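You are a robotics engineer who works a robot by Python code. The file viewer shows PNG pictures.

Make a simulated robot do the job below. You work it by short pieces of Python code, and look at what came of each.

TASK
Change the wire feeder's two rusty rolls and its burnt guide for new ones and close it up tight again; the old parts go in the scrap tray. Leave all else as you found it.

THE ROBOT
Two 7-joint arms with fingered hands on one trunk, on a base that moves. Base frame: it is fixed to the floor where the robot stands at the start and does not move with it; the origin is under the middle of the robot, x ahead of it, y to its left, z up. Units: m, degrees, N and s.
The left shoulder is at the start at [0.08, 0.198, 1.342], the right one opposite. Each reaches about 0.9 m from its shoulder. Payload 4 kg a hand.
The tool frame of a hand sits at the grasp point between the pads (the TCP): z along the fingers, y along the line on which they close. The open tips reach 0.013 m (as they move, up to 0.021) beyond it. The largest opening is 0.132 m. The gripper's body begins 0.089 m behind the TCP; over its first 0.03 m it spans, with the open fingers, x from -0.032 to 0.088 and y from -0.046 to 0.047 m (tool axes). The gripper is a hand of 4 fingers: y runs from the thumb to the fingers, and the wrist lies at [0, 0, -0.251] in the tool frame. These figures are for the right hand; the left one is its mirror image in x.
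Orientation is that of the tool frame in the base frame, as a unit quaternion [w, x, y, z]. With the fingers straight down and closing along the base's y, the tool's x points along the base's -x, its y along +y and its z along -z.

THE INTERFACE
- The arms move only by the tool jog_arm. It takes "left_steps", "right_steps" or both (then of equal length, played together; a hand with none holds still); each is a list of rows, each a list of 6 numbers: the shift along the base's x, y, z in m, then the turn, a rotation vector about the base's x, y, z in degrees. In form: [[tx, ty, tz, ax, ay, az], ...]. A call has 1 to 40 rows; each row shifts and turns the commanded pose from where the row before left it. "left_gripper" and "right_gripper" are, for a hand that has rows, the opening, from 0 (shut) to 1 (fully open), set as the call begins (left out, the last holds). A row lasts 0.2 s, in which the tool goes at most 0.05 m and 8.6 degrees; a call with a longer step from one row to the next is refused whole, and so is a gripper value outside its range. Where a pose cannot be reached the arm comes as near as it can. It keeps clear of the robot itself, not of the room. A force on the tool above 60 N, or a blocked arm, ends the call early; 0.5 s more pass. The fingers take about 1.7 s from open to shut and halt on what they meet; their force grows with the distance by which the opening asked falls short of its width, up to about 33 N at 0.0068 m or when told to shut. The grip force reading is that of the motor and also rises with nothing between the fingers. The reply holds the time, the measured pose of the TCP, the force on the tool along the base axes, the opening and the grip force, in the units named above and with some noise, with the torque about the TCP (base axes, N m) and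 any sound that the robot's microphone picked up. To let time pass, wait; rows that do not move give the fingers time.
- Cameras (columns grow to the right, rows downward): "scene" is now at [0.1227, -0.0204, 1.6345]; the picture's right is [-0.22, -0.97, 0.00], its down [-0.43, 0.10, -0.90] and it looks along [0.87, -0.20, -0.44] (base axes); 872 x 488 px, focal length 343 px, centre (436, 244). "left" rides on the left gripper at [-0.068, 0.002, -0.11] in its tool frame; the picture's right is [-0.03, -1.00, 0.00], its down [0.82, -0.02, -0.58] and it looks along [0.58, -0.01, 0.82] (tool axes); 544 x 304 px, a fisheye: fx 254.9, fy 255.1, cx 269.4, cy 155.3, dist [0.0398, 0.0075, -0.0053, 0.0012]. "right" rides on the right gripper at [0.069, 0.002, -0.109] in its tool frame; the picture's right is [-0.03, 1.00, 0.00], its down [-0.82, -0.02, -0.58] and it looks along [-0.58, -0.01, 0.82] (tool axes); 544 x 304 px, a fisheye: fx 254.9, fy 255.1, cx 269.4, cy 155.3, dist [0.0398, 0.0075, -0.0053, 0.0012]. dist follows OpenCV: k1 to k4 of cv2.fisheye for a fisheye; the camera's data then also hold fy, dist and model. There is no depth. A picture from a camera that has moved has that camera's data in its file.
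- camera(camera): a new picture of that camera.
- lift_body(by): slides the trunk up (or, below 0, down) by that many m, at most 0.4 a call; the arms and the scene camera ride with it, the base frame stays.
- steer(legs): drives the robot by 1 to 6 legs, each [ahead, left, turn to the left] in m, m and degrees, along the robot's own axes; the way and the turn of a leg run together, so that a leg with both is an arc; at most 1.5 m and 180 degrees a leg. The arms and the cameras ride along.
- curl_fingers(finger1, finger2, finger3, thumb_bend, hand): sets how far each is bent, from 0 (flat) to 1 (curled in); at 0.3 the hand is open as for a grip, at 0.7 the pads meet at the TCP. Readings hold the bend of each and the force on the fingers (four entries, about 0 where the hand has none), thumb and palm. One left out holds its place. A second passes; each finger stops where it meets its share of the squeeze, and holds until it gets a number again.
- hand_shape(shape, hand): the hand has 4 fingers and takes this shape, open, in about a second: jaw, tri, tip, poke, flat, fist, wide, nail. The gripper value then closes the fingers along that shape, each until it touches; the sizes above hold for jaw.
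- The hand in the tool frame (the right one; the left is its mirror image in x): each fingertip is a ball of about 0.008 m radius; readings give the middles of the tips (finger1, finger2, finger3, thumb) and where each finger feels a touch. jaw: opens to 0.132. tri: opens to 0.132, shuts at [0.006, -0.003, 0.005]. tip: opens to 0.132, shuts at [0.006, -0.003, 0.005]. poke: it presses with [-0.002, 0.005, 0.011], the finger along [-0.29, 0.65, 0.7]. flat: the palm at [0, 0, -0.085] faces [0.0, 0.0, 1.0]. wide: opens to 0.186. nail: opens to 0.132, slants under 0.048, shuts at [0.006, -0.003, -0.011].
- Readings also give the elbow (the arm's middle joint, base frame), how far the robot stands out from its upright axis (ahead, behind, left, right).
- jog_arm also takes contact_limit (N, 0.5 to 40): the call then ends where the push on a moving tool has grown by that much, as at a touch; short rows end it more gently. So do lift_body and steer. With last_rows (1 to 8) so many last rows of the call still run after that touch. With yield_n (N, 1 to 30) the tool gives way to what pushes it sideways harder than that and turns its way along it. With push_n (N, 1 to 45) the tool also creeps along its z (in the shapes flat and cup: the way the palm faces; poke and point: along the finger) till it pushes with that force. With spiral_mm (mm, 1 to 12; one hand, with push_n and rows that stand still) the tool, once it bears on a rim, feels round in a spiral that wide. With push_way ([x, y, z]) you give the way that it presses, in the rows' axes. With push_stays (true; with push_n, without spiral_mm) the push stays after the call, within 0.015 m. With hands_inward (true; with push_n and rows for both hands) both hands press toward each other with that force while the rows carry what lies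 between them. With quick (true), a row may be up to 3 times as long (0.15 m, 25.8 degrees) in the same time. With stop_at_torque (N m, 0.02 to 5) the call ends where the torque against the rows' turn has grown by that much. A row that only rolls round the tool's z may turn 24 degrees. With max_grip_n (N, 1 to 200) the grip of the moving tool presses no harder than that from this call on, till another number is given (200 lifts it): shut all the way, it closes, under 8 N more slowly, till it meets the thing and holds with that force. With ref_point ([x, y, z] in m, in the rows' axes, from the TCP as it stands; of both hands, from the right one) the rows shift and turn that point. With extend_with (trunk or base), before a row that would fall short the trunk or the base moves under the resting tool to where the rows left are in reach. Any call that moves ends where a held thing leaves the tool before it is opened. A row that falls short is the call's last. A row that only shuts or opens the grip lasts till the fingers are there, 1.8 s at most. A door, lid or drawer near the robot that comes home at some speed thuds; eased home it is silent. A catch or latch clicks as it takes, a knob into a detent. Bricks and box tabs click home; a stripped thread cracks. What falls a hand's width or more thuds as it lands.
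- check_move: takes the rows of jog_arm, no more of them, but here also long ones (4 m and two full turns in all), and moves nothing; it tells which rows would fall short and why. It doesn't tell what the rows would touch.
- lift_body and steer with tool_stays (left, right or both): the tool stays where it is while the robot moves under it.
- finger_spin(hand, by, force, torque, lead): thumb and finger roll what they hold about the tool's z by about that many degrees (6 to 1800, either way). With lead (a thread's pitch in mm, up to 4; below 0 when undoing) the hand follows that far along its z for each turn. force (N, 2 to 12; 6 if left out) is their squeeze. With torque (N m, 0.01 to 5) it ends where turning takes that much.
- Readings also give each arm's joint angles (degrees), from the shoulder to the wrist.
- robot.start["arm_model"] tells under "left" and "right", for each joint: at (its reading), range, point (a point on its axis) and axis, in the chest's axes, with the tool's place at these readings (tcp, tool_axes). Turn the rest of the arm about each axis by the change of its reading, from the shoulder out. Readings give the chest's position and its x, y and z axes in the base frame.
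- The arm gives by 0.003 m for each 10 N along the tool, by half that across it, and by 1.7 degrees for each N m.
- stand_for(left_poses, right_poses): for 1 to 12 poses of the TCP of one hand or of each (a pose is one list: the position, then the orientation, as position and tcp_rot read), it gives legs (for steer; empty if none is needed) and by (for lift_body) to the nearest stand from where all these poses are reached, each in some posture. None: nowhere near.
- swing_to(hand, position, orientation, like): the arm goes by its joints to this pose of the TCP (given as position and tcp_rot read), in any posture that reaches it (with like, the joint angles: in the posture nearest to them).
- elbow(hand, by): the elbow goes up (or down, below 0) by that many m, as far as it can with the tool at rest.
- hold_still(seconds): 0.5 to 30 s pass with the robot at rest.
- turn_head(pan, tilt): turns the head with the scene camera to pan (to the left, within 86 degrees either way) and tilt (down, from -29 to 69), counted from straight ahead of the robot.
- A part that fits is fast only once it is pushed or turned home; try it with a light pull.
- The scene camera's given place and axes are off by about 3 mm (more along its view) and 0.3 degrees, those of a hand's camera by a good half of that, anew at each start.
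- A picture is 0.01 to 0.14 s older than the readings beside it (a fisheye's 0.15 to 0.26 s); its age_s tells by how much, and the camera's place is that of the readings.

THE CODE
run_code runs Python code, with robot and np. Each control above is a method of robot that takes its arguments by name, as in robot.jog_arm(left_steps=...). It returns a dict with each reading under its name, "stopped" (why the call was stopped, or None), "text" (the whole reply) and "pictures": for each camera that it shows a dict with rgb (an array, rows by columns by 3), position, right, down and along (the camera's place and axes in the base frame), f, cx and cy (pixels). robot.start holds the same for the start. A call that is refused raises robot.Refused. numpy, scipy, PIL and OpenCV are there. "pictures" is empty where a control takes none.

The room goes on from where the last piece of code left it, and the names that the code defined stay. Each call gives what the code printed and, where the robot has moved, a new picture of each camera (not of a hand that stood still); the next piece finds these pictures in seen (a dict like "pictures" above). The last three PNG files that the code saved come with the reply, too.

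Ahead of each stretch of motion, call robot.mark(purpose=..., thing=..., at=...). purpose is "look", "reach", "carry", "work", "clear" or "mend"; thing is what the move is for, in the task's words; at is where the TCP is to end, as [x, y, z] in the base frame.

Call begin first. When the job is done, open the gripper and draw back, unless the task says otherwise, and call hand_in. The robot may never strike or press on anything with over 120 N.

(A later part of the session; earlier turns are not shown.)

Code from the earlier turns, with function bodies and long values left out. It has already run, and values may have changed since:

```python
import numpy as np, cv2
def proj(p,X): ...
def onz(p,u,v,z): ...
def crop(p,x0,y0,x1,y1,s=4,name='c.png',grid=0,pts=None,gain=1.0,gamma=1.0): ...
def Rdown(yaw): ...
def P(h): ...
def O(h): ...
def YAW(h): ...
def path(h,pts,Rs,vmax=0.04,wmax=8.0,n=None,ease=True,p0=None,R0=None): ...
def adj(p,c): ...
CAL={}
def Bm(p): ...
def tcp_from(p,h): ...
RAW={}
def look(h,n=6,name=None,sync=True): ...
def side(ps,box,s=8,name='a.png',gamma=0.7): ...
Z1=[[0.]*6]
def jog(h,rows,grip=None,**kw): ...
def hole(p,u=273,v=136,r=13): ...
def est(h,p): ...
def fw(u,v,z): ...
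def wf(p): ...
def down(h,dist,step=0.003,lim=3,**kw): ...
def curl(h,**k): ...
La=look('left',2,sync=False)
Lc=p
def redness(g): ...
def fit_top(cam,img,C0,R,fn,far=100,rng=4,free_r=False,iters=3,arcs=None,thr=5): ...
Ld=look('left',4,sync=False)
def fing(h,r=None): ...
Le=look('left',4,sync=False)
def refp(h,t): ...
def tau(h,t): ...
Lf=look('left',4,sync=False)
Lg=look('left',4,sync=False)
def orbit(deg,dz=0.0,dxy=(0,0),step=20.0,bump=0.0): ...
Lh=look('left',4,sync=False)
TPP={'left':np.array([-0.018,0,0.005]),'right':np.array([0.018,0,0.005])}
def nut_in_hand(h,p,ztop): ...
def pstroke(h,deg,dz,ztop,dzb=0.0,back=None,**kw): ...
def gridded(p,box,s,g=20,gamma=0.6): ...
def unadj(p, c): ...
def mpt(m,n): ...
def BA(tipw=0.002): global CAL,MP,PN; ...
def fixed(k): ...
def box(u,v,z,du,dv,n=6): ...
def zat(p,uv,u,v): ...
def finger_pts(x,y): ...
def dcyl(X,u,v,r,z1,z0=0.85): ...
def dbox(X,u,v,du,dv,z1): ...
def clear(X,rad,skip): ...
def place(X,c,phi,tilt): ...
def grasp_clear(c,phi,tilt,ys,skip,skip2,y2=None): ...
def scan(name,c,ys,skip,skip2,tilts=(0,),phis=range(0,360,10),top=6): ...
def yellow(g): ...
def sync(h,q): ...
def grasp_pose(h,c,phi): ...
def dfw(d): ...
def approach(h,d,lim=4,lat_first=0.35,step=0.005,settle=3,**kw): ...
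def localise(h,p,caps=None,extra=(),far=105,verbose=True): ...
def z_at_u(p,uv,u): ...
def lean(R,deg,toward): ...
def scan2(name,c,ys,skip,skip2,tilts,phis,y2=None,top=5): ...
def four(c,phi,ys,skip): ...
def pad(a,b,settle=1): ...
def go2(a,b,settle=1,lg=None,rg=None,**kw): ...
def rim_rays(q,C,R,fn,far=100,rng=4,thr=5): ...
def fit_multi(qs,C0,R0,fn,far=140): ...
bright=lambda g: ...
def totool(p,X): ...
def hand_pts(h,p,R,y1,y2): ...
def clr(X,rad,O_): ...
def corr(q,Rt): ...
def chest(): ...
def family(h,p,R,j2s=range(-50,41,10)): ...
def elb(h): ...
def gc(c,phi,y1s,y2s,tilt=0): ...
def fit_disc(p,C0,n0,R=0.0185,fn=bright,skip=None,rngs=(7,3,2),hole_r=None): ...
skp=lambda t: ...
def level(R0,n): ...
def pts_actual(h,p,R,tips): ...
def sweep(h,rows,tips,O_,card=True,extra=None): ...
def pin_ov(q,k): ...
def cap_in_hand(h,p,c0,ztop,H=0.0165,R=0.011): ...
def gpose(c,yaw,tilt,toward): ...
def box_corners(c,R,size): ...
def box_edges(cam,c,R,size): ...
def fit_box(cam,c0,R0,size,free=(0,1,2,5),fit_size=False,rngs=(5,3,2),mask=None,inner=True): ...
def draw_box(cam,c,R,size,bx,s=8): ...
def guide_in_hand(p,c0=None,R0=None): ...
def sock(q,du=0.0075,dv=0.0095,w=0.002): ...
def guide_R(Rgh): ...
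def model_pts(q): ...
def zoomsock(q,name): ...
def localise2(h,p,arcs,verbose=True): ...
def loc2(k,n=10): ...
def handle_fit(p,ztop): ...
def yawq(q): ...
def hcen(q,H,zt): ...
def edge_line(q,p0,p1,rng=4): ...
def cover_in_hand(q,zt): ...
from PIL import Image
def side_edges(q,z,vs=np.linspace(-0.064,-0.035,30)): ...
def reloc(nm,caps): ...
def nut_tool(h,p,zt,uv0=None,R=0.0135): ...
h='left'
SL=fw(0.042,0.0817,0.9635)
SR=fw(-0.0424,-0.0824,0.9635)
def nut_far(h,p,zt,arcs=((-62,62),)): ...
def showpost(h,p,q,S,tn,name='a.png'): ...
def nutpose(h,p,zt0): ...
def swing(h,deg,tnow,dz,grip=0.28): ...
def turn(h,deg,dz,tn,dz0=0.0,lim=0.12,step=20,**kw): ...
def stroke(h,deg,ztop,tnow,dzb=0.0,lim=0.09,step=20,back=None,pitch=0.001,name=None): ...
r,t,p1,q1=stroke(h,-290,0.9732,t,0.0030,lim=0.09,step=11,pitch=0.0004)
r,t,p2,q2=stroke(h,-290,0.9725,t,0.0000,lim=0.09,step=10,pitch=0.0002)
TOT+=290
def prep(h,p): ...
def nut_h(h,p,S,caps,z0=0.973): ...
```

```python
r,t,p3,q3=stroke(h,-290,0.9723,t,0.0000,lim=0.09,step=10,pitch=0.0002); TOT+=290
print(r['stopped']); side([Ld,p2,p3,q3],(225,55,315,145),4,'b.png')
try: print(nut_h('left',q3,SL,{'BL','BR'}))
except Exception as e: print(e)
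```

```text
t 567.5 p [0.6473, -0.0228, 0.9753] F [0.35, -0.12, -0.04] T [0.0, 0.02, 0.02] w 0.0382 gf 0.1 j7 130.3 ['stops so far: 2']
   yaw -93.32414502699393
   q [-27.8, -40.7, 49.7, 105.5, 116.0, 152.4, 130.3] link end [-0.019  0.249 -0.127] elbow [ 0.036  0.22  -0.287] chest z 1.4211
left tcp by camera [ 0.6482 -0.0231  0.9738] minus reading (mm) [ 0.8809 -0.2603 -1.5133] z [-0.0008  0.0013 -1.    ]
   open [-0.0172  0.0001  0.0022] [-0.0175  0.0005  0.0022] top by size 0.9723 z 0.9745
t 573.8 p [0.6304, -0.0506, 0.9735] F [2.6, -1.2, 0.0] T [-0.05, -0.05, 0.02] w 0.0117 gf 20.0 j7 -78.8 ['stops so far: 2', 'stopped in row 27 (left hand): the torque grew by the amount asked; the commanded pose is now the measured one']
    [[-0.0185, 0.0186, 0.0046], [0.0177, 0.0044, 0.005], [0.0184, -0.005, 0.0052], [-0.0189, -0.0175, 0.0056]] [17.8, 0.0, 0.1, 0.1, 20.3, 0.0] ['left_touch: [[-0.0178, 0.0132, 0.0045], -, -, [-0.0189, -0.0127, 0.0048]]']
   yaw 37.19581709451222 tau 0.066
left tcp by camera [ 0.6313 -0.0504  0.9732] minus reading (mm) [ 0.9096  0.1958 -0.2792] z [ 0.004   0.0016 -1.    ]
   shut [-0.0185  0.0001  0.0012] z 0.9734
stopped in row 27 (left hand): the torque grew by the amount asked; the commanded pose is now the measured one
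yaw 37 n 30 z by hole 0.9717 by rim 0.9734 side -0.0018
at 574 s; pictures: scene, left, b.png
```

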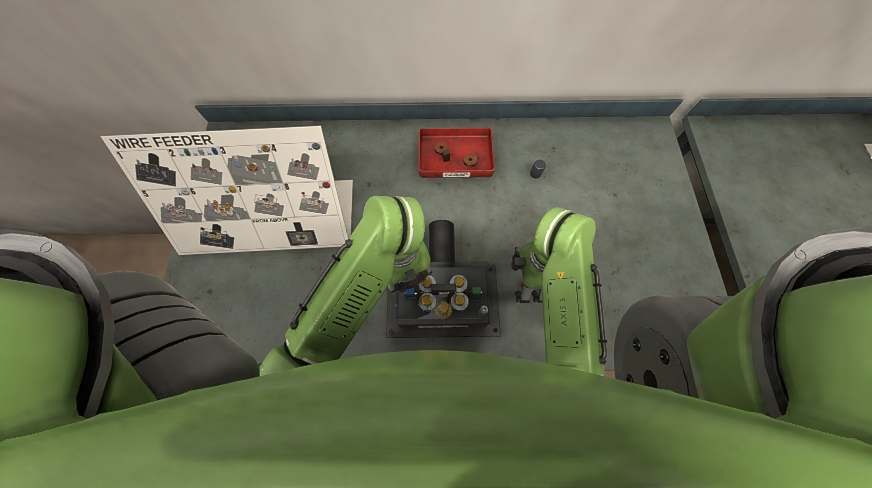

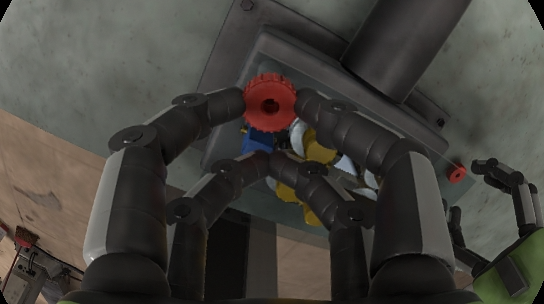

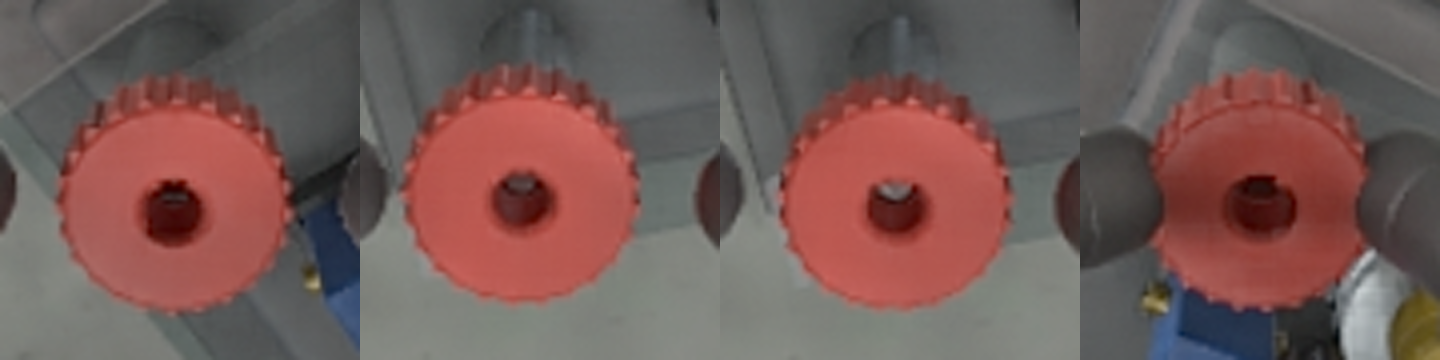

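```python
y0=YAW(h)
r=jog(h,[[0,0,0,0,0,-2.5]]*10+Z1*2,ref_point=refp(h,[-0.0183,0,0.005]),stop_at_torque=0.07); fing(h,r); print('turned',YAW(h)-y0,'tau %.3f'%tau(h,TPP[h]))
q4=look(h,6,sync=False); side([q3,q4],(225,55,315,145),7,'b.png')
```

```text
t 574.8 p [0.6304, -0.0501, 0.9733] F [0.2, -1.9, 1.3] T [-0.02, 0.02, 0.13] w 0.0118 gf 20.3 j7 -80.4 ['stops so far: 2', 'stopped in row 2 (left hand): the torque grew by the amount asked; the commanded pose is now the measured one']
    [[-0.0185, 0.0186, 0.0046], [0.0177, 0.0044, 0.005], [0.0184, -0.005, 0.0052], [-0.0177, -0.0178, 0.0054]] [19.1, 0.0, 0.1, 0.0, 20.7, 0.0] ['left_touch: [[-0.018, 0.0133, 0.0054], -, -, [-0.0174, -0.013, 0.005]]']
turned -1.558172808642233 tau 0.160
left tcp by camera [ 0.6339 -0.0496  0.9715] minus reading (mm) [ 3.5229  0.4578 -1.7717] z [ 0.0052 -0.0002 -1.    ]
at 575 s; pictures: scene, b.png
```

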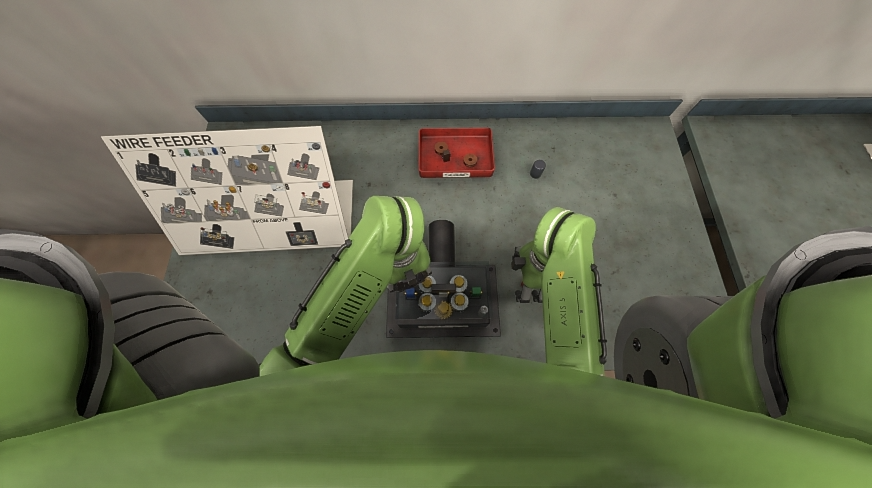

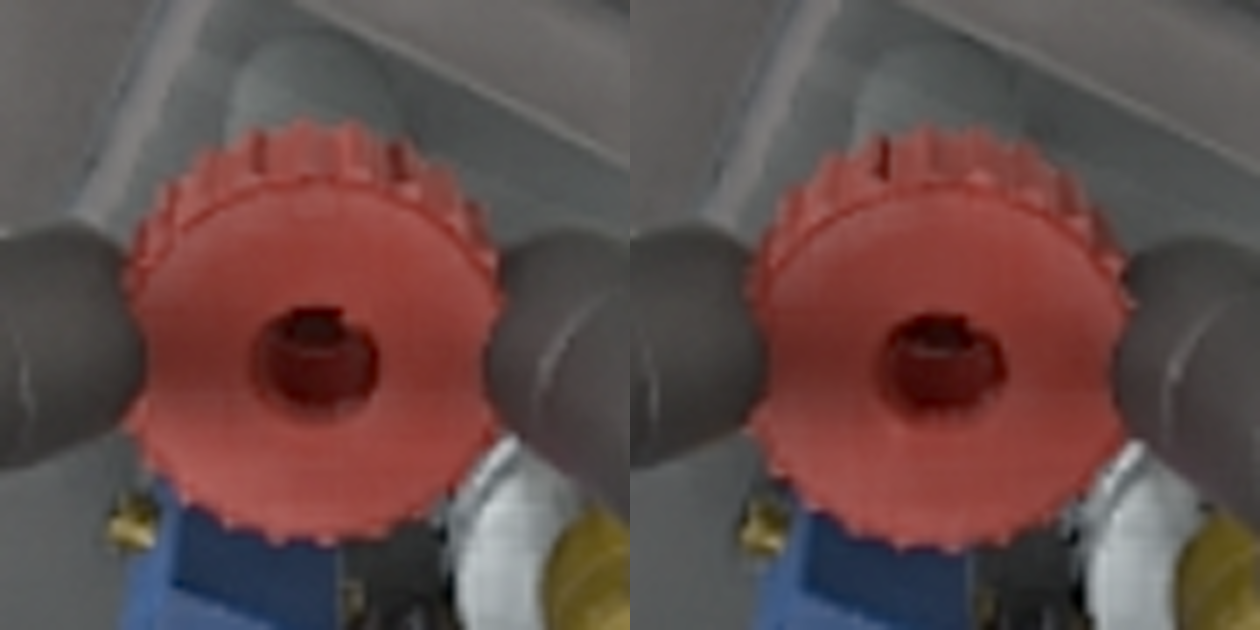

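```python
pr=look('right',6,sync=False,name='R102'); z=(pr['tcp'][2]+P('right')[2])/2; t,c,e=nutpose('right',pr,z-0.865); print(t,c,z)
tnr=(t+np.array([c[0],c[1],t[2]]))/2; tnr[0]=t[0]+0.0002
dR=O('right').apply(tnr-np.array([0.018,0,0.002])); print(dR)
p0=wf(P('left')); print(p0,YAW('left'))
a=Z1*2+path('left',[fw(p0[0],p0[1],0.992),fw(0.03,0.11,1.008),fw(0.02,0.182,1.0)],[O('left'),Rdown(65),Rdown(101)],vmax=0.018,wmax=7)
b=path('right',[P('right')+dR],[O('right')],vmax=0.006); b=Z1*max(0,len(a)-len(b))+b
X=P('left')+np.cumsum(np.array(a)[:,:3],0); print(np.array([wf(x) for x in X]))
robot.mark(purpose='reach',thing='right cover nut',at=[float(x) for x in P('right')+dR])
r=go2(a,b,settle=3,lg=0.30,rg=0.28); elb('left'); elb('right'); fing('right',r)
h='right'; p=look(h,6,sync=False,name='R103'); z=(p['tcp'][2]+P(h)[2])/2; print(z,nutpose(h,p,z-0.865))
pl=look('left',6,sync=False,name='L100')
crop(p,190,50,360,170,6,'a.png'); Image.fromarray(pl['rgb'].astype('uint8')).resize((1088,608),Image.LANCZOS).save('b.png')
```

```text
right tcp by camera [ 0.6884 -0.3028  0.9081] minus reading (mm) [0.7032 0.8066 0.7833] z [ 0.0007  0.     -1.    ]
[ 0.0157 -0.0007  0.0427] [ 0.0179 -0.0009  0.0369] 0.9076916561303043
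[ 0.0003  0.0023 -0.0407]
[0.0239 0.0746 0.9733] 35.63764428586999
[[0.0239 0.0746 0.9733]
 [0.0239 0.0746 0.9733]
 [0.0239 0.0746 0.9803]
 [0.0239 0.0746 0.9921]
 [0.0244 0.0774 0.9981]
 [0.0257 0.0846 1.0028]
 [0.0273 0.0942 1.006 ]
 [0.0291 0.1046 1.0077]
 [0.0305 0.1144 1.008 ]
 [0.0305 0.1251 1.0078]
 [0.0292 0.1371 1.0072]
 [0.0269 0.1503 1.006 ]
 [0.0239 0.1645 1.0039]
 [0.0212 0.1766 1.0014]
 [0.02   0.182  1.    ]]
t 579.5 p [0.6079, 0.0534, 0.9984] F [-0.3, -0.04, -0.2] T [0.01, 0.01, 0.0] w 0.0396 gf 0.0 j7 -48.3 ['stops so far: 2']
t 579.5 p [0.6881, -0.3027, 0.8671] F [0.17, -0.29, -0.45] T [0.0, -0.01, 0.01] w 0.0366 gf 0.0 j7 -38.1 ['stops so far: 2']
   q [-9.9, -63.6, 68.1, 107.4, 121.2, 145.9, -48.3] link end [-0.071  0.223 -0.075] elbow [-0.022  0.215 -0.239] chest z 1.4101
   q [0.6, -53.8, 53.7, 92.3, 143.2, 112.7, -38.1] link end [-0.058 -0.196 -0.099] elbow [-0.022 -0.196 -0.267] chest z 1.4101
    [[0.0176, 0.025, 0.0054], [-0.0177, 0.0254, 0.0047], [-0.0179, -0.0271, 0.0045], [0.0175, -0.0259, 0.0053]] [0.1, 0.0, 0.0, 0.0, 0.1, 0.0] []
right tcp by camera [ 0.6885 -0.3016  0.868 ] minus reading (mm) [0.4024 1.1337 0.8524] z [ 0.0006  0.001  -1.    ]
0.8675261904561006 (array([ 0.017 , -0.0001,  0.0025]), array([ 0.0192, -0.0003, -0.0025]), 0.16710001241314631)
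left tcp by camera [0.6083 0.0537 0.9995] minus reading (mm) [0.4072 0.3108 1.1467] z [-0.0001  0.0053 -1.    ]
at 580 s; pictures: scene, right, left, a.png, b.png
```

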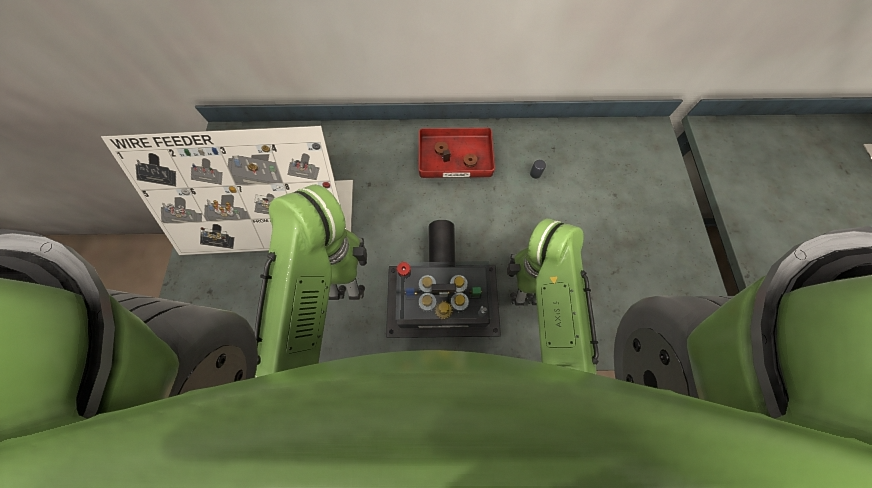

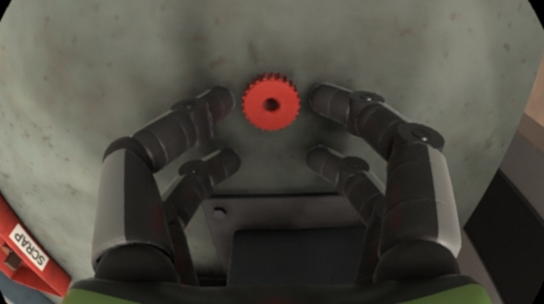

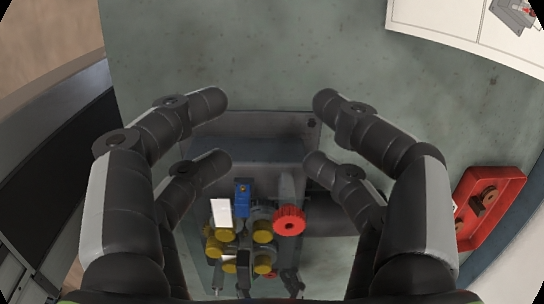

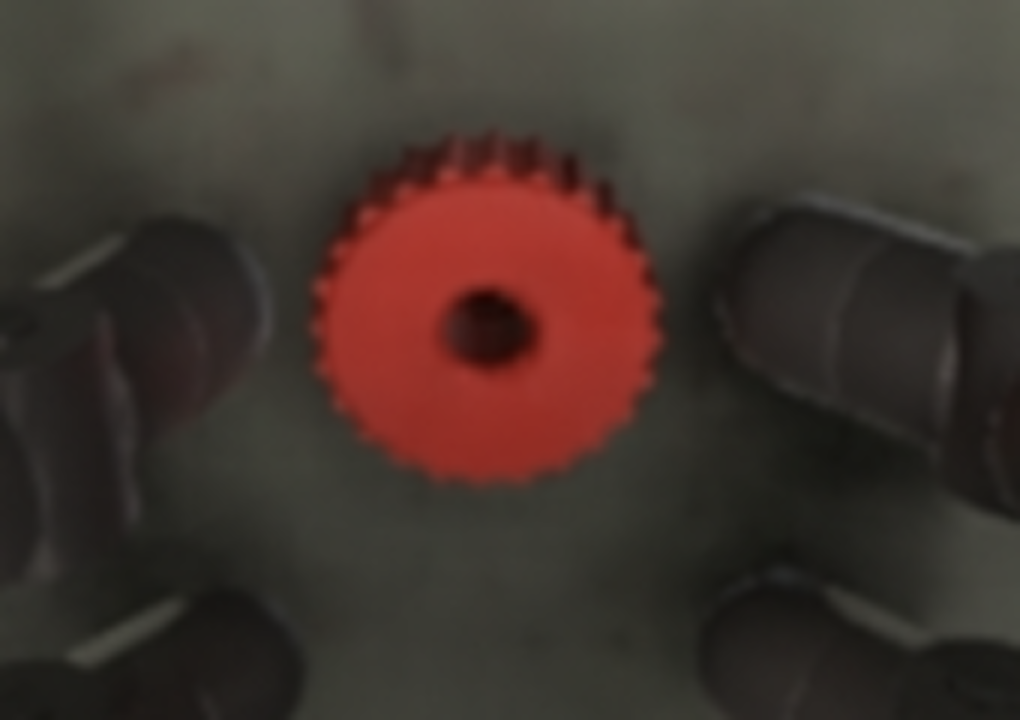

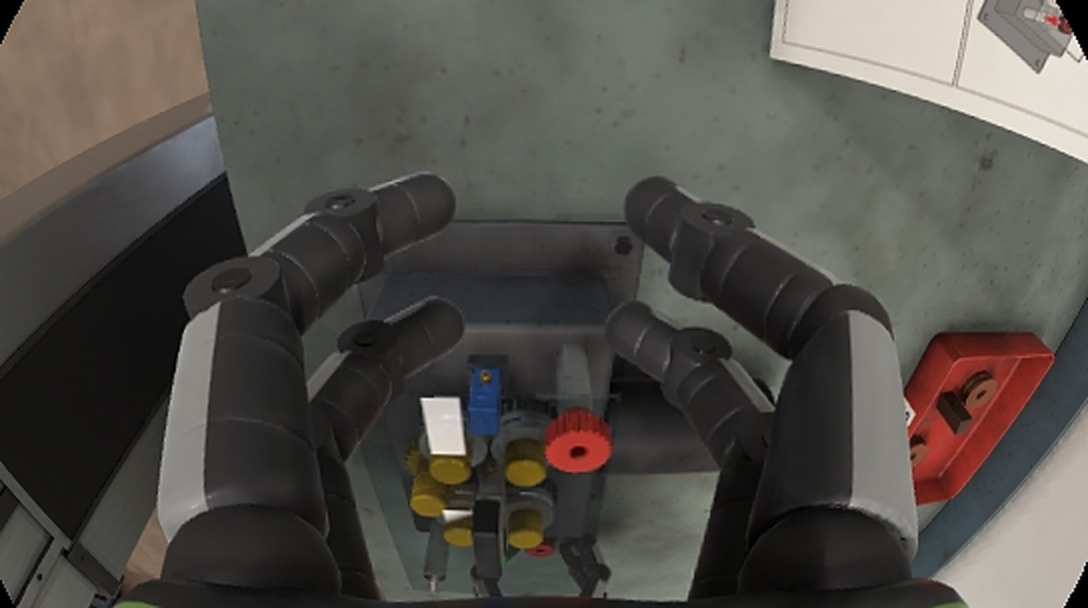

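```python
d=O(h).apply([-0.0005,0,0.0008])
r=jog(h,[list(map(float,np.r_[d,0,0,0]))]+Z1*7,grip=0.0,max_grip_n=20); fing(h,r)
p=look(h,6,sync=False,name='R104'); zt=(p['tcp'][2]+P(h)[2])/2-0.865; print(zt,nut_far(h,p,zt))
crop(p,190,50,360,170,6,'a.png')
tn=np.array([0.0175,0.0,0.002]); Rt=Rdown(190)
tgt=SR-Rt.apply([tn[0],tn[1],0]); tgt[2]=0.991
p0=wf(P(h))
rows=path(h,[fw(p0[0],p0[1],0.90),fw(0.022,-0.170,0.965),fw(-0.002,-0.13,0.999),tgt],[O(h),Rdown(126),Rdown(162),Rt],vmax=0.02,wmax=7.5)
X=P(h)+np.cumsum(np.array(rows)[:,:3],0); print(np.c_[np.array([wf(x) for x in X]),101+np.cumsum(np.array(rows)[:,5])])
c=robot.check_move(right_steps=rows)['text']; print(c)
print(robot.check_move(right_steps=rows+[[0,0,-0.015,0,0,0],[0,0,0,0,0,30],[0,0,0,0,0,-100],[0,0,0,0,0,-100],[0,0,0,0,0,-90]])['text'])
```

```text
t 581.8 p [0.688, -0.3027, 0.8665] F [-0.06, -0.09, 0.31] T [0.0, -0.01, 0.0] w 0.0145 gf 19.7 j7 -37.8 ['stops so far: 2']
    [[0.0174, 0.0183, 0.0039], [-0.0182, 0.0045, 0.004], [-0.0184, -0.005, 0.004], [0.0181, -0.0183, 0.0054]] [17.7, 0.1, 0.0, 0.0, 17.7, 0.1] ['right_touch: [[0.0183, 0.0124, 0.0048], -, -, [0.0193, -0.0131, 0.0046]]']
right tcp by camera [ 0.6886 -0.3017  0.8661] minus reading (mm) [ 0.5576  0.967  -0.4324] z [ 0.0013  0.0013 -1.    ]
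0.0012838022102952262 ((272.39514145991046, 103.87269644139913), array([0.0179, 0.0004, 0.0013]), (array([0.0172, 0.0001, 0.0013]), 0.013943289581650246, 0.1374419049255386, 62))
[[  0.0325  -0.1843   0.8732 101.    ]
 [  0.0325  -0.1843   0.8885 101.    ]
 [  0.0323  -0.184    0.9076 103.7825]
 [  0.0301  -0.1812   0.9285 110.8868]
 [  0.0265  -0.1763   0.9484 117.9912]
 [  0.0225  -0.1708   0.9634 125.0955]
 [  0.0189  -0.165    0.9736 132.2342]
 [  0.0152  -0.1579   0.9829 139.3787]
 [  0.0109  -0.1499   0.9908 146.5232]
 [  0.0058  -0.141    0.9964 153.6677]
 [ -0.0006  -0.1317   0.9989 160.8123]
 [ -0.0097  -0.1217   0.9989 167.8878]
 [ -0.0228  -0.1103   0.9982 174.9479]
 [ -0.0389  -0.0977   0.996  182.0079]
 [ -0.0533  -0.0869   0.9929 187.656 ]
 [ -0.0599  -0.0821   0.991  190.127 ]]
every row is in reach
right fingertips at the last pose, as now bent (base frame): [[0.599, -0.233, 0.987], [0.561, -0.226, 0.987], [0.559, -0.217, 0.987], [0.592, -0.198, 0.986]]
every row is in reach
right fingertips at the last pose, as now bent (base frame): [[0.589, -0.195, 0.972], [0.589, -0.234, 0.972], [0.579, -0.237, 0.972], [0.555, -0.208, 0.971]]
at 582 s; pictures: scene, right, a.png
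```

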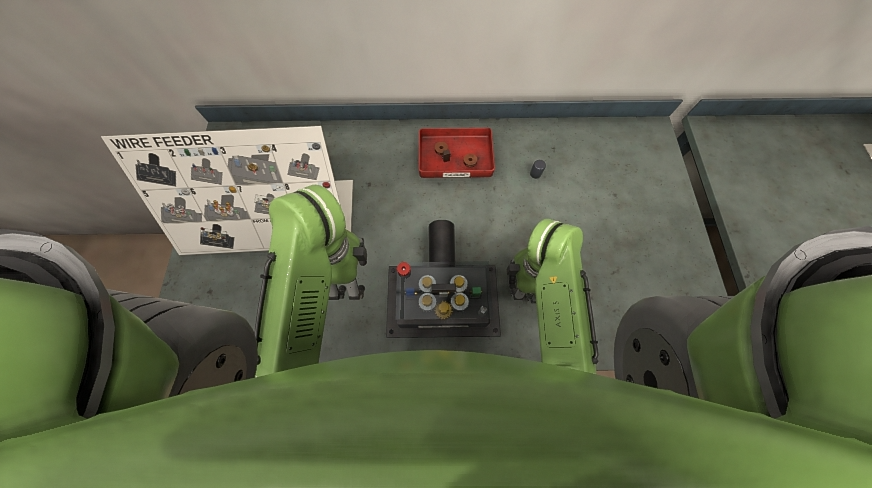

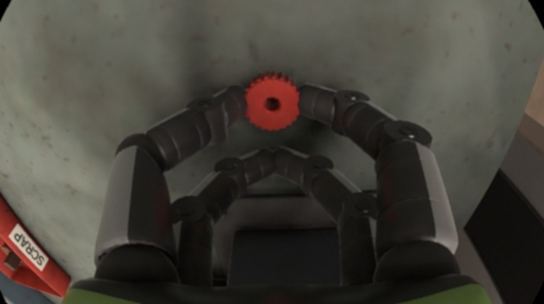

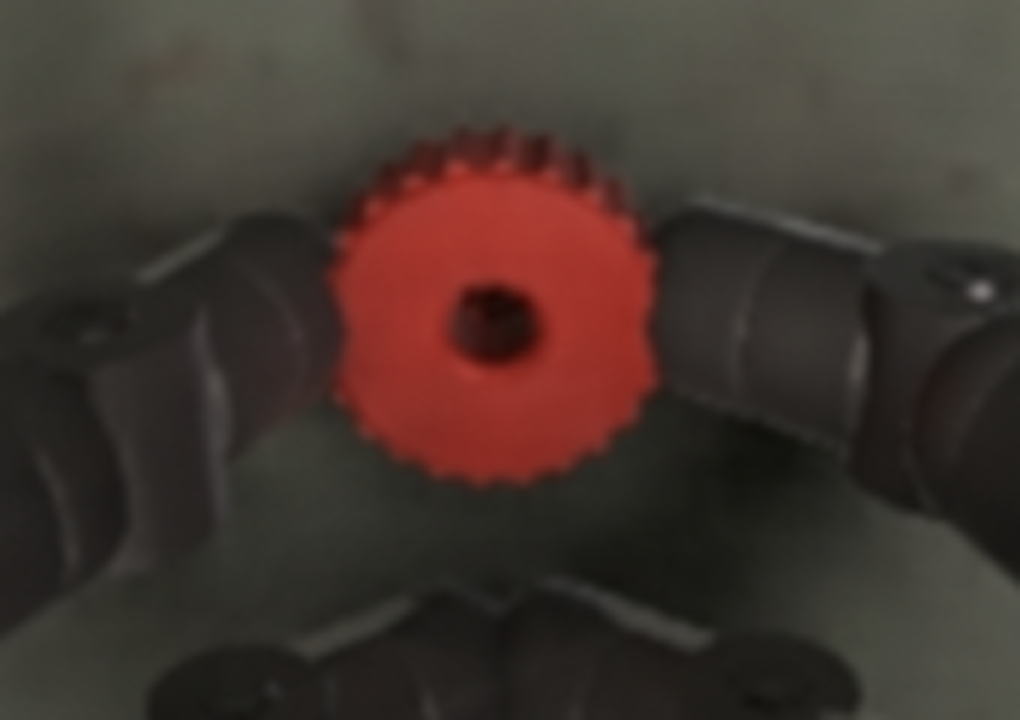

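```python
robot.mark(purpose='carry',thing='right cover nut',at=[float(x) for x in tgt])
r=jog(h,rows+Z1*3); fing(h,r); elb(h)
p=look(h,10,sync=False,name='R105')
Image.fromarray(p['rgb'].astype('uint8')).resize((1088,608),Image.LANCZOS).save('b.png')
q=localise(h,p,caps={'FR','FL'}); print(nut_far(h,p,0.0013)); print('stud in tool',totool(q,SR),'by reading',O(h).inv().apply(SR-P(h)))
showpost(h,p,q,SR,[0.0176,0.0002,0.0013])
```

```text
t 586.0 p [0.5782, -0.2178, 0.9903] F [0.02, -0.27, -0.06] T [0.02, 0.01, 0.0] w 0.0145 gf 20.3 j7 -103.6 ['stops so far: 2']
    [[0.0174, 0.0183, 0.0039], [-0.0182, 0.0045, 0.004], [-0.0184, -0.005, 0.004], [0.0181, -0.0183, 0.0054]] [17.6, 0.1, 0.0, 0.0, 17.5, 0.1] ['right_touch: [[0.0178, 0.0131, 0.0044], -, -, [0.019, -0.0129, 0.0054]]']
   q [-41.3, -67.4, 58.1, 119.1, 124.9, 141.7, -103.6] link end [-0.039 -0.3   -0.064] elbow [-0.032 -0.294 -0.236] chest z 1.4089
right tcp by camera [ 0.5785 -0.218   0.9913] minus reading (mm) [ 0.3121 -0.189   0.9611] z [-0.0013  0.0019 -1.    ]
  localised: n 74 median px 0.44 shift mm [ 0.4  0.3 -1.6] tcp (u,v,z) [-0.0585 -0.0801  0.9897] tilt [-0.0005  0.0008 -1.    ]
((271.4070520527871, 104.35871928162538), array([ 0.0177, -0.0001,  0.0013]), (array([0.0172, 0.0002, 0.0013]), 0.013122066318078036, 0.168179202367397, 62))
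stud in tool [0.0161 0.0021 0.0262] by reading [0.0169 0.002  0.0268]
at 586 s; pictures: scene, right, b.png, a.png
```

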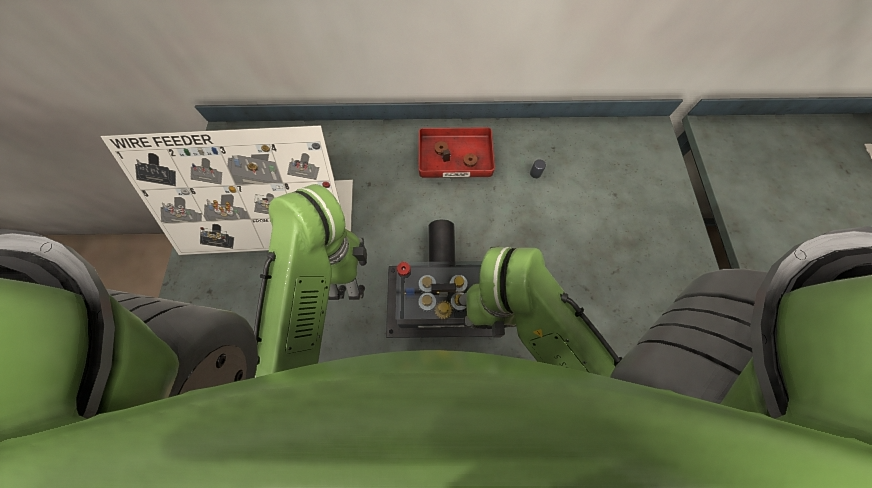

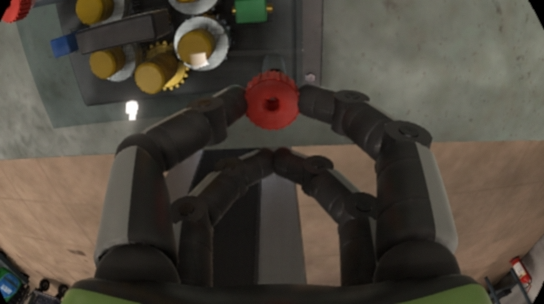

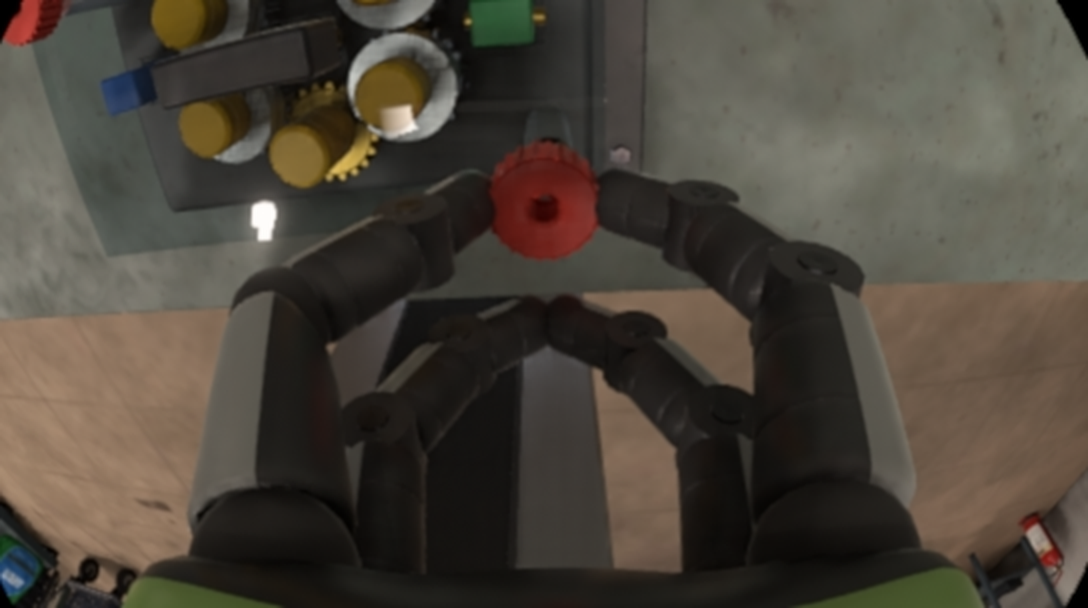

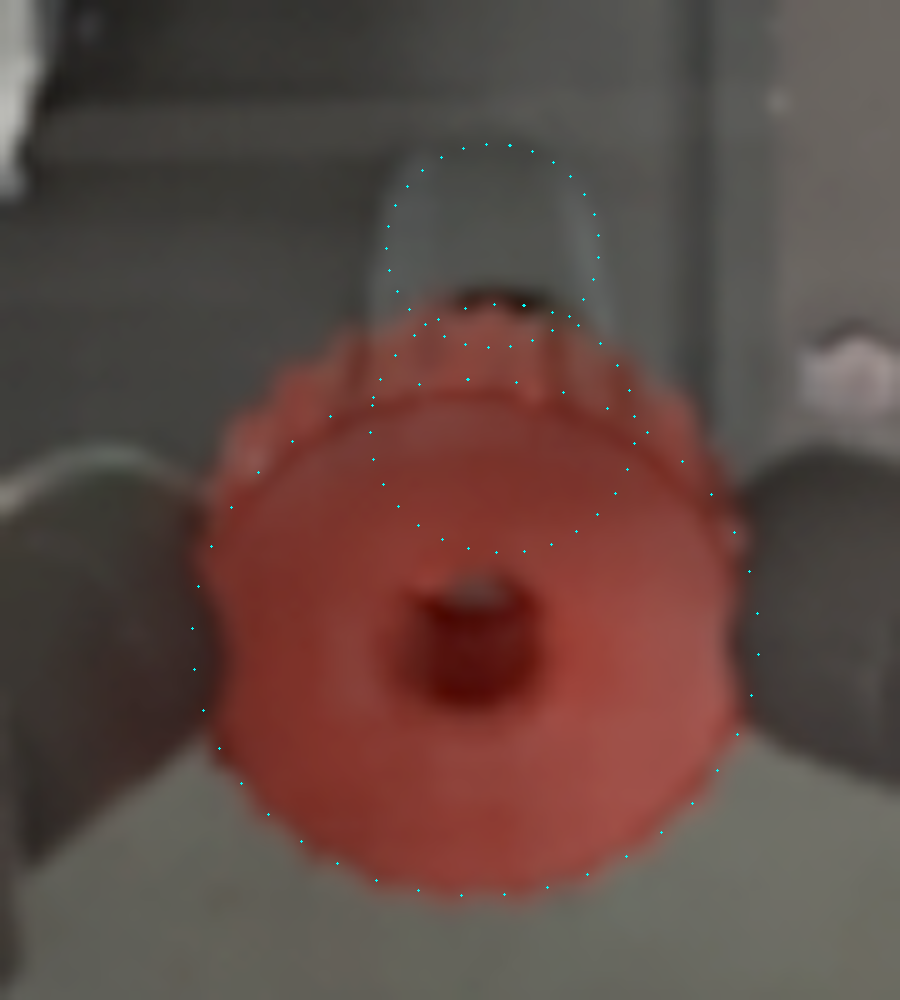

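```python
d=q['R'].apply([-0.0007,0.0015,0.0060])
r=approach(h,d,lim=5,step=0.002,settle=3,lat_first=0.6)
p=look(h,10,sync=False,name='R106'); q=localise(h,p,caps={'FR','FL','C'}); print(nut_far(h,p,0.0013)); print('stud in tool',totool(q,SR),'by reading',O(h).inv().apply(SR-P(h)))
showpost(h,p,q,SR,[0.0175,0.0001,0.0013])
pl=look('left',10,sync=False); crop(pl,180,250,260,304,12,'b.png',gamma=0.7)
```

```text
t 587.6 p [0.5766, -0.2192, 0.9863] F [0.03, 0.03, -0.33] T [0.02, -0.01, 0.0] w 0.0145 gf 19.8 j7 -102.6 ['stops so far: 2']
right tcp by camera [ 0.5767 -0.2194  0.9843] minus reading (mm) [ 0.0783 -0.2312 -2.0214] z [-0.0004  0.0042 -1.    ]
  localised: n 116 median px 0.31 shift mm [ 0.7  0.2 -1.1] tcp (u,v,z) [-0.0602 -0.0814  0.9831] tilt [ 0.0006  0.0038 -1.    ]
((271.3939698492462, 104.4079708889274), array([ 0.0177, -0.0001,  0.0013]), (array([0.0174, 0.0002, 0.0013]), 0.013222093513270835, 0.16778707355341418, 62))
stud in tool [0.0178 0.0008 0.0196] by reading [0.0187 0.0009 0.0228]
left tcp by camera [0.6081 0.0534 0.9995] minus reading (mm) [0.3604 0.3005 1.1468] z [-0.0001  0.0053 -1.    ]
at 588 s; pictures: scene, right, a.png, b.png
```

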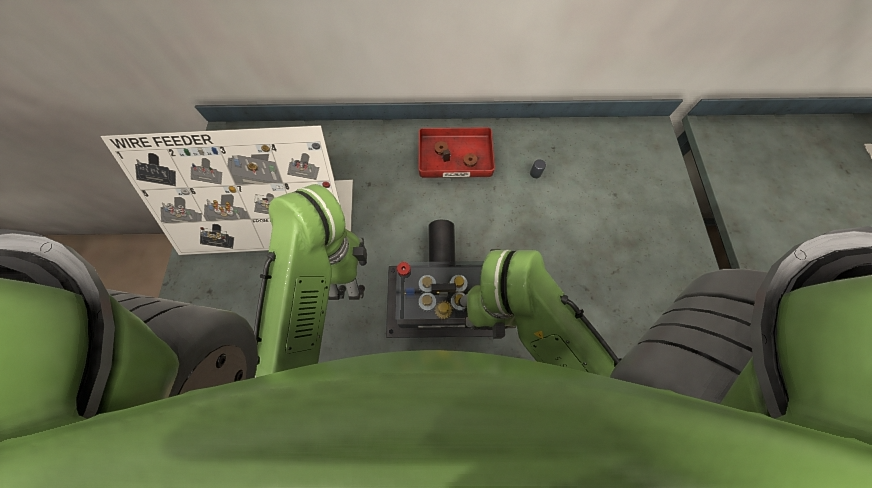

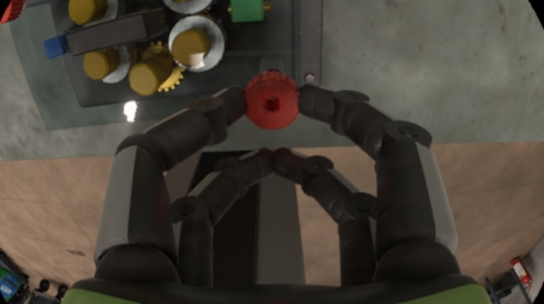

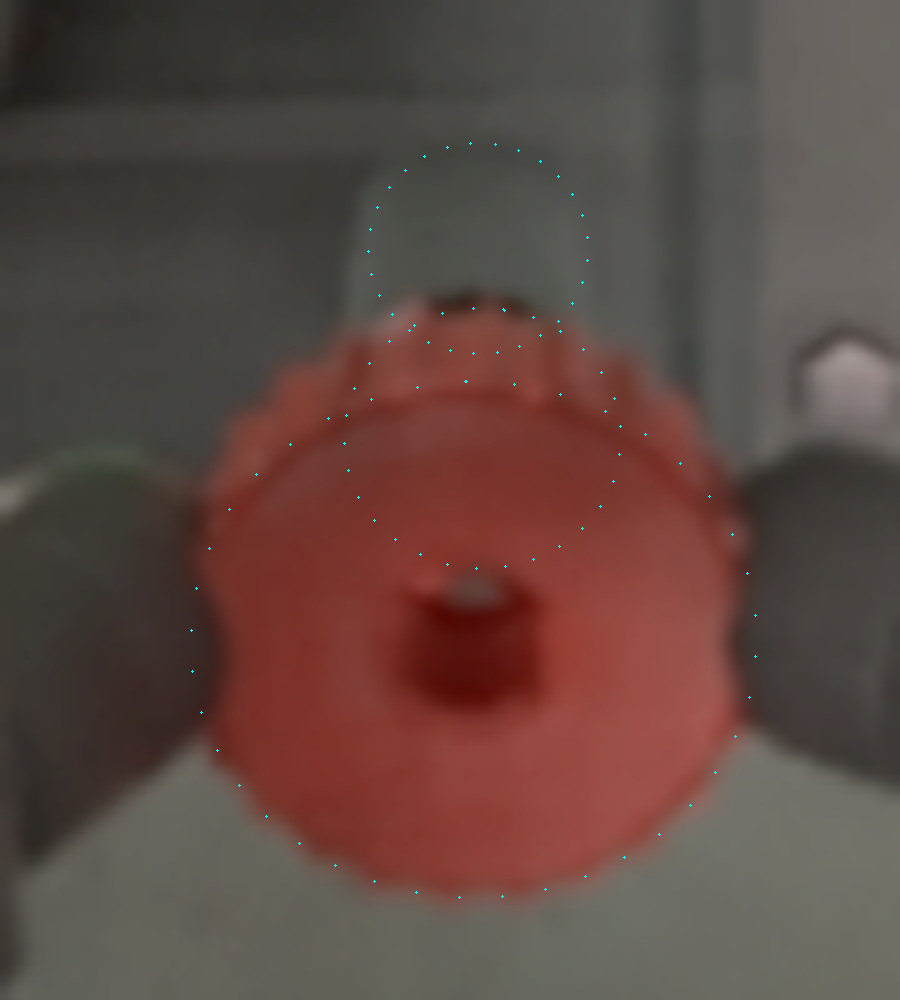

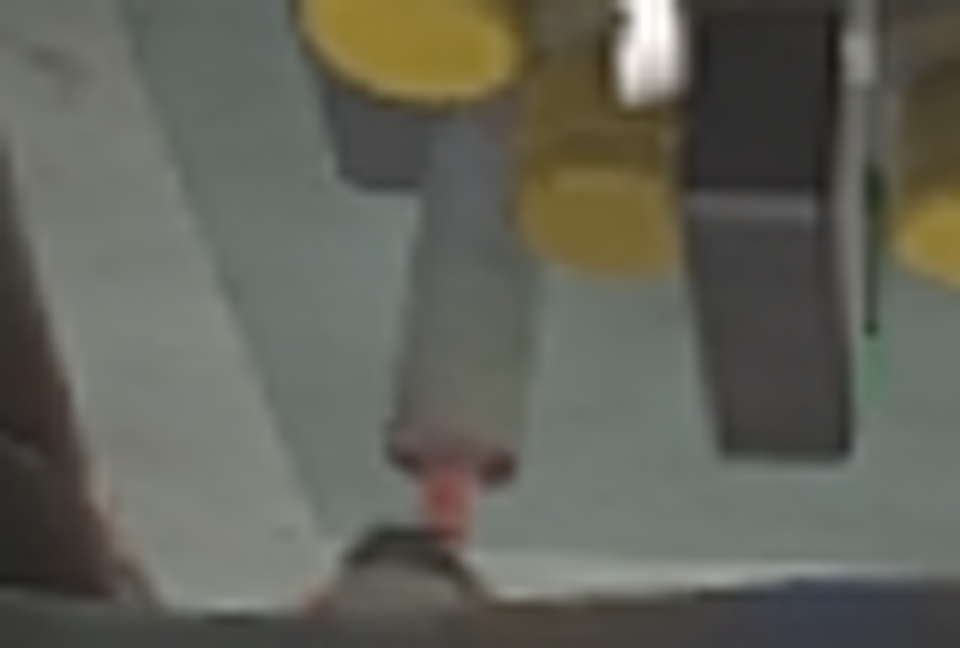

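```python
d=q['R'].apply([0.0002,0.0002,0.0070])
r=approach(h,d,lim=3,step=0.0011,settle=2,lat_first=0.3); fing(h,r)
p=look(h,10,sync=False,name='R107'); q=localise(h,p,caps={'FR','FL','C'}); print(nut_far(h,p,0.0013)); print('stud in tool',totool(q,SR),'by reading',O(h).inv().apply(SR-P(h)))
showpost(h,p,q,SR,[0.0175,0.0001,0.0013])
pl=look('left',10,sync=False); crop(pl,180,250,260,304,12,'b.png',gamma=0.7)
```

```text
t 589.8 p [0.5773, -0.2205, 0.9766] F [0.87, 1.3, -2.18] T [0.08, -0.01, -0.01] w 0.0146 gf 19.9 j7 -101.6 ['stops so far: 2', "stopped in row 9 (right hand): the force on the tool changed by as much as was asked; the commanded pose now lies on the row's line, as far along as the tool got"]
    [[0.0174, 0.0183, 0.0039], [-0.0182, 0.0045, 0.004], [-0.0184, -0.005, 0.004], [0.0192, -0.017, 0.0049]] [17.5, 0.1, 0.0, 0.0, 18.4, 0.0] ['right_touch: [[0.0185, 0.0129, 0.0039], -, -, [0.0192, -0.0133, 0.005]]']
right tcp by camera [ 0.5764 -0.2188  0.9778] minus reading (mm) [-0.9092  1.7201  1.1805] z [-0.0033  0.0033 -1.    ]
  localised: n 103 median px 0.20 shift mm [ 1.4 -0.  -1.6] tcp (u,v,z) [-0.0598 -0.0811  0.9761] tilt [-0.0017  0.0023 -1.    ]
((270.9694131802839, 103.64346256641785), array([ 0.0181, -0.0003,  0.0013]), (array([0.0177, 0.0001, 0.0013]), 0.013285986229835083, 0.15075895249487484, 62))
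stud in tool [0.0174 0.0011 0.0126] by reading [ 0.0182 -0.0005  0.0131]
left tcp by camera [0.6082 0.0537 0.9995] minus reading (mm) [0.3355 0.3829 1.1541] z [-0.0004  0.0051 -1.    ]
at 590 s; pictures: scene, right, a.png, b.png
```

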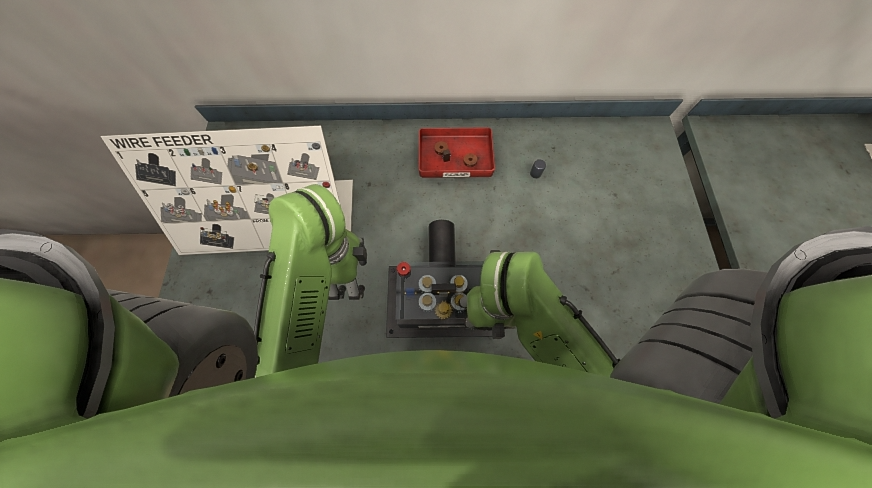

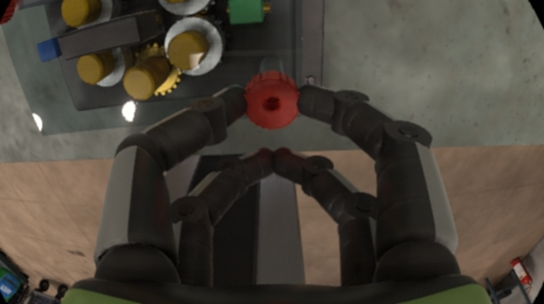

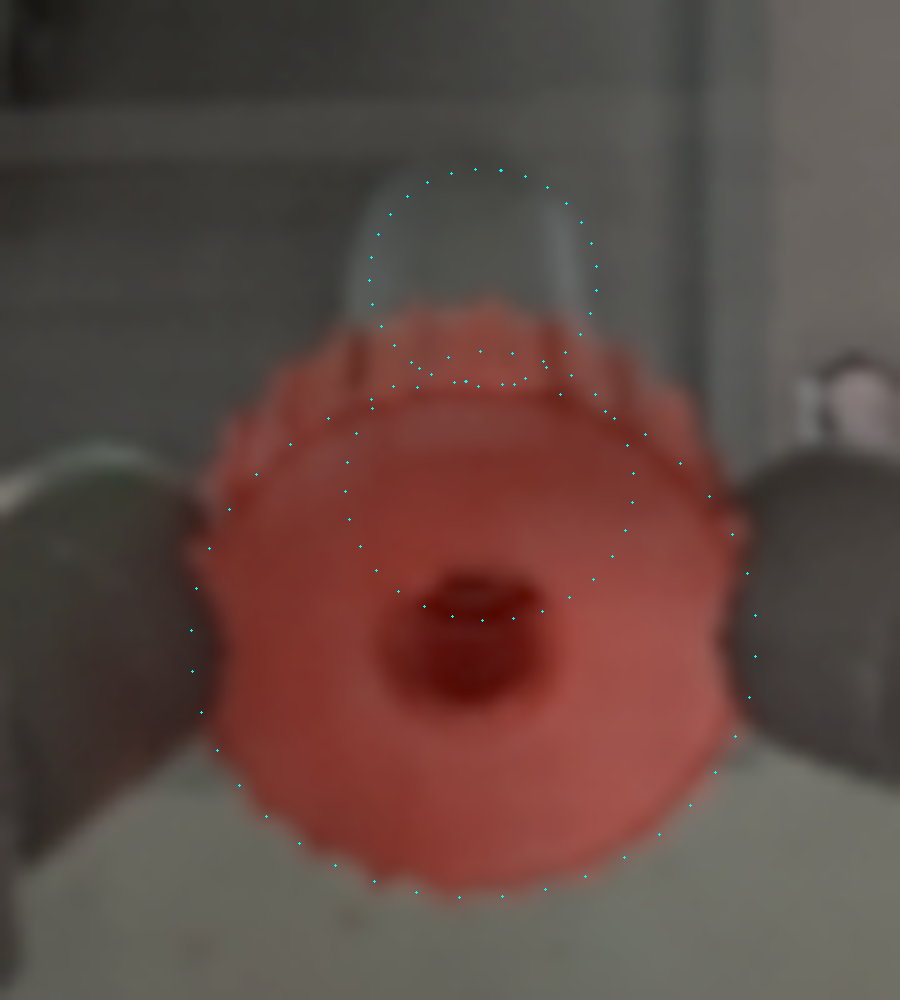

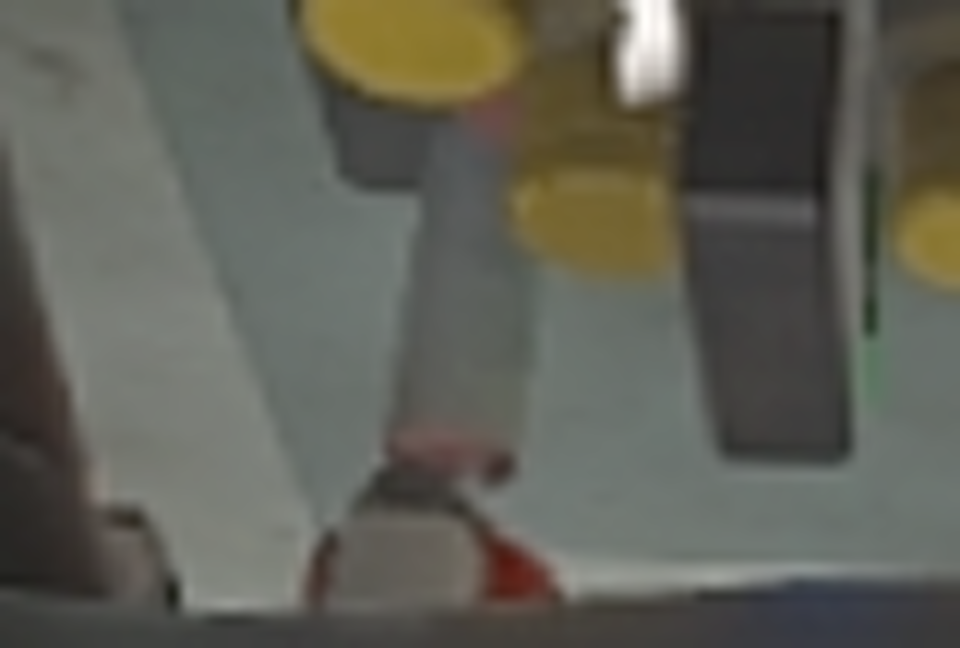

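```python
robot.mark(purpose='work',thing='right cover nut',at=[float(x) for x in P(h)])
tn=np.array([0.0179,0.0001,0.005])
rows=orbit(-250,0.0,step=8.2)
print(len(rows),np.abs(np.array(rows)[:,5]).max())
c=robot.check_move(right_steps=rows)['text']; print(c)
r=jog(h,rows+Z1*2,ref_point=refp(h,tn),push_n=3,stop_at_torque=0.15); fing(h,r); print('tau',tau(h,tn),'yaw',YAW(h)); elb(h)
p=look(h,8,sync=False,name='R108'); print(nut_far(h,p,0.0013))
side([RAW['R107'][1],p],(225,55,315,145),6,'b.png')
print(nut_h(h,RAW['R107'][1],SR,{'FR','FL','C'},0.975))
```

```text
33 8.038585209003214
every row is in reach
right fingertips at the last pose, as now bent (base frame): [[0.584, -0.196, 0.974], [0.591, -0.234, 0.974], [0.582, -0.239, 0.974], [0.552, -0.213, 0.973]]
t 597.0 p [0.6048, -0.2325, 0.9762] F [1.23, 2.03, 2.15] T [0.02, 0.0, -0.02] w 0.0148 gf 19.7 j7 115.7 ['stops so far: 2']
    [[0.0174, 0.0183, 0.0039], [-0.0182, 0.0045, 0.004], [-0.0184, -0.005, 0.004], [0.0189, -0.0176, 0.0055]] [20.1, 0.0, 0.1, 0.0, 18.6, 0.0] ['right_touch: [[0.0179, 0.0132, 0.004], -, -, [0.0181, -0.0132, 0.0048]]']
tau 0.015308671444200655 yaw -60.001512857334895
   q [-30.6, -42.3, 25.7, 135.1, 104.8, 165.1, 115.7] link end [-0.02  -0.255 -0.124] elbow [-0.031 -0.262 -0.295] chest z 1.4082
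right tcp by camera [ 0.6049 -0.2327  0.9751] minus reading (mm) [ 0.1239 -0.1684 -1.1283] z [-0.001   0.0031 -1.    ]
((273.1530043009837, 105.01430822296982), array([0.0173, 0.0007, 0.0013]), (array([0.0171, 0.0007, 0.0013]), 0.01294460291260789, 0.16530160077631093, 62))
yaw -170 n 103 z by hole 0.9733 by rim 0.9739 side -0.0010
at 597 s; pictures: scene, right, b.png
```

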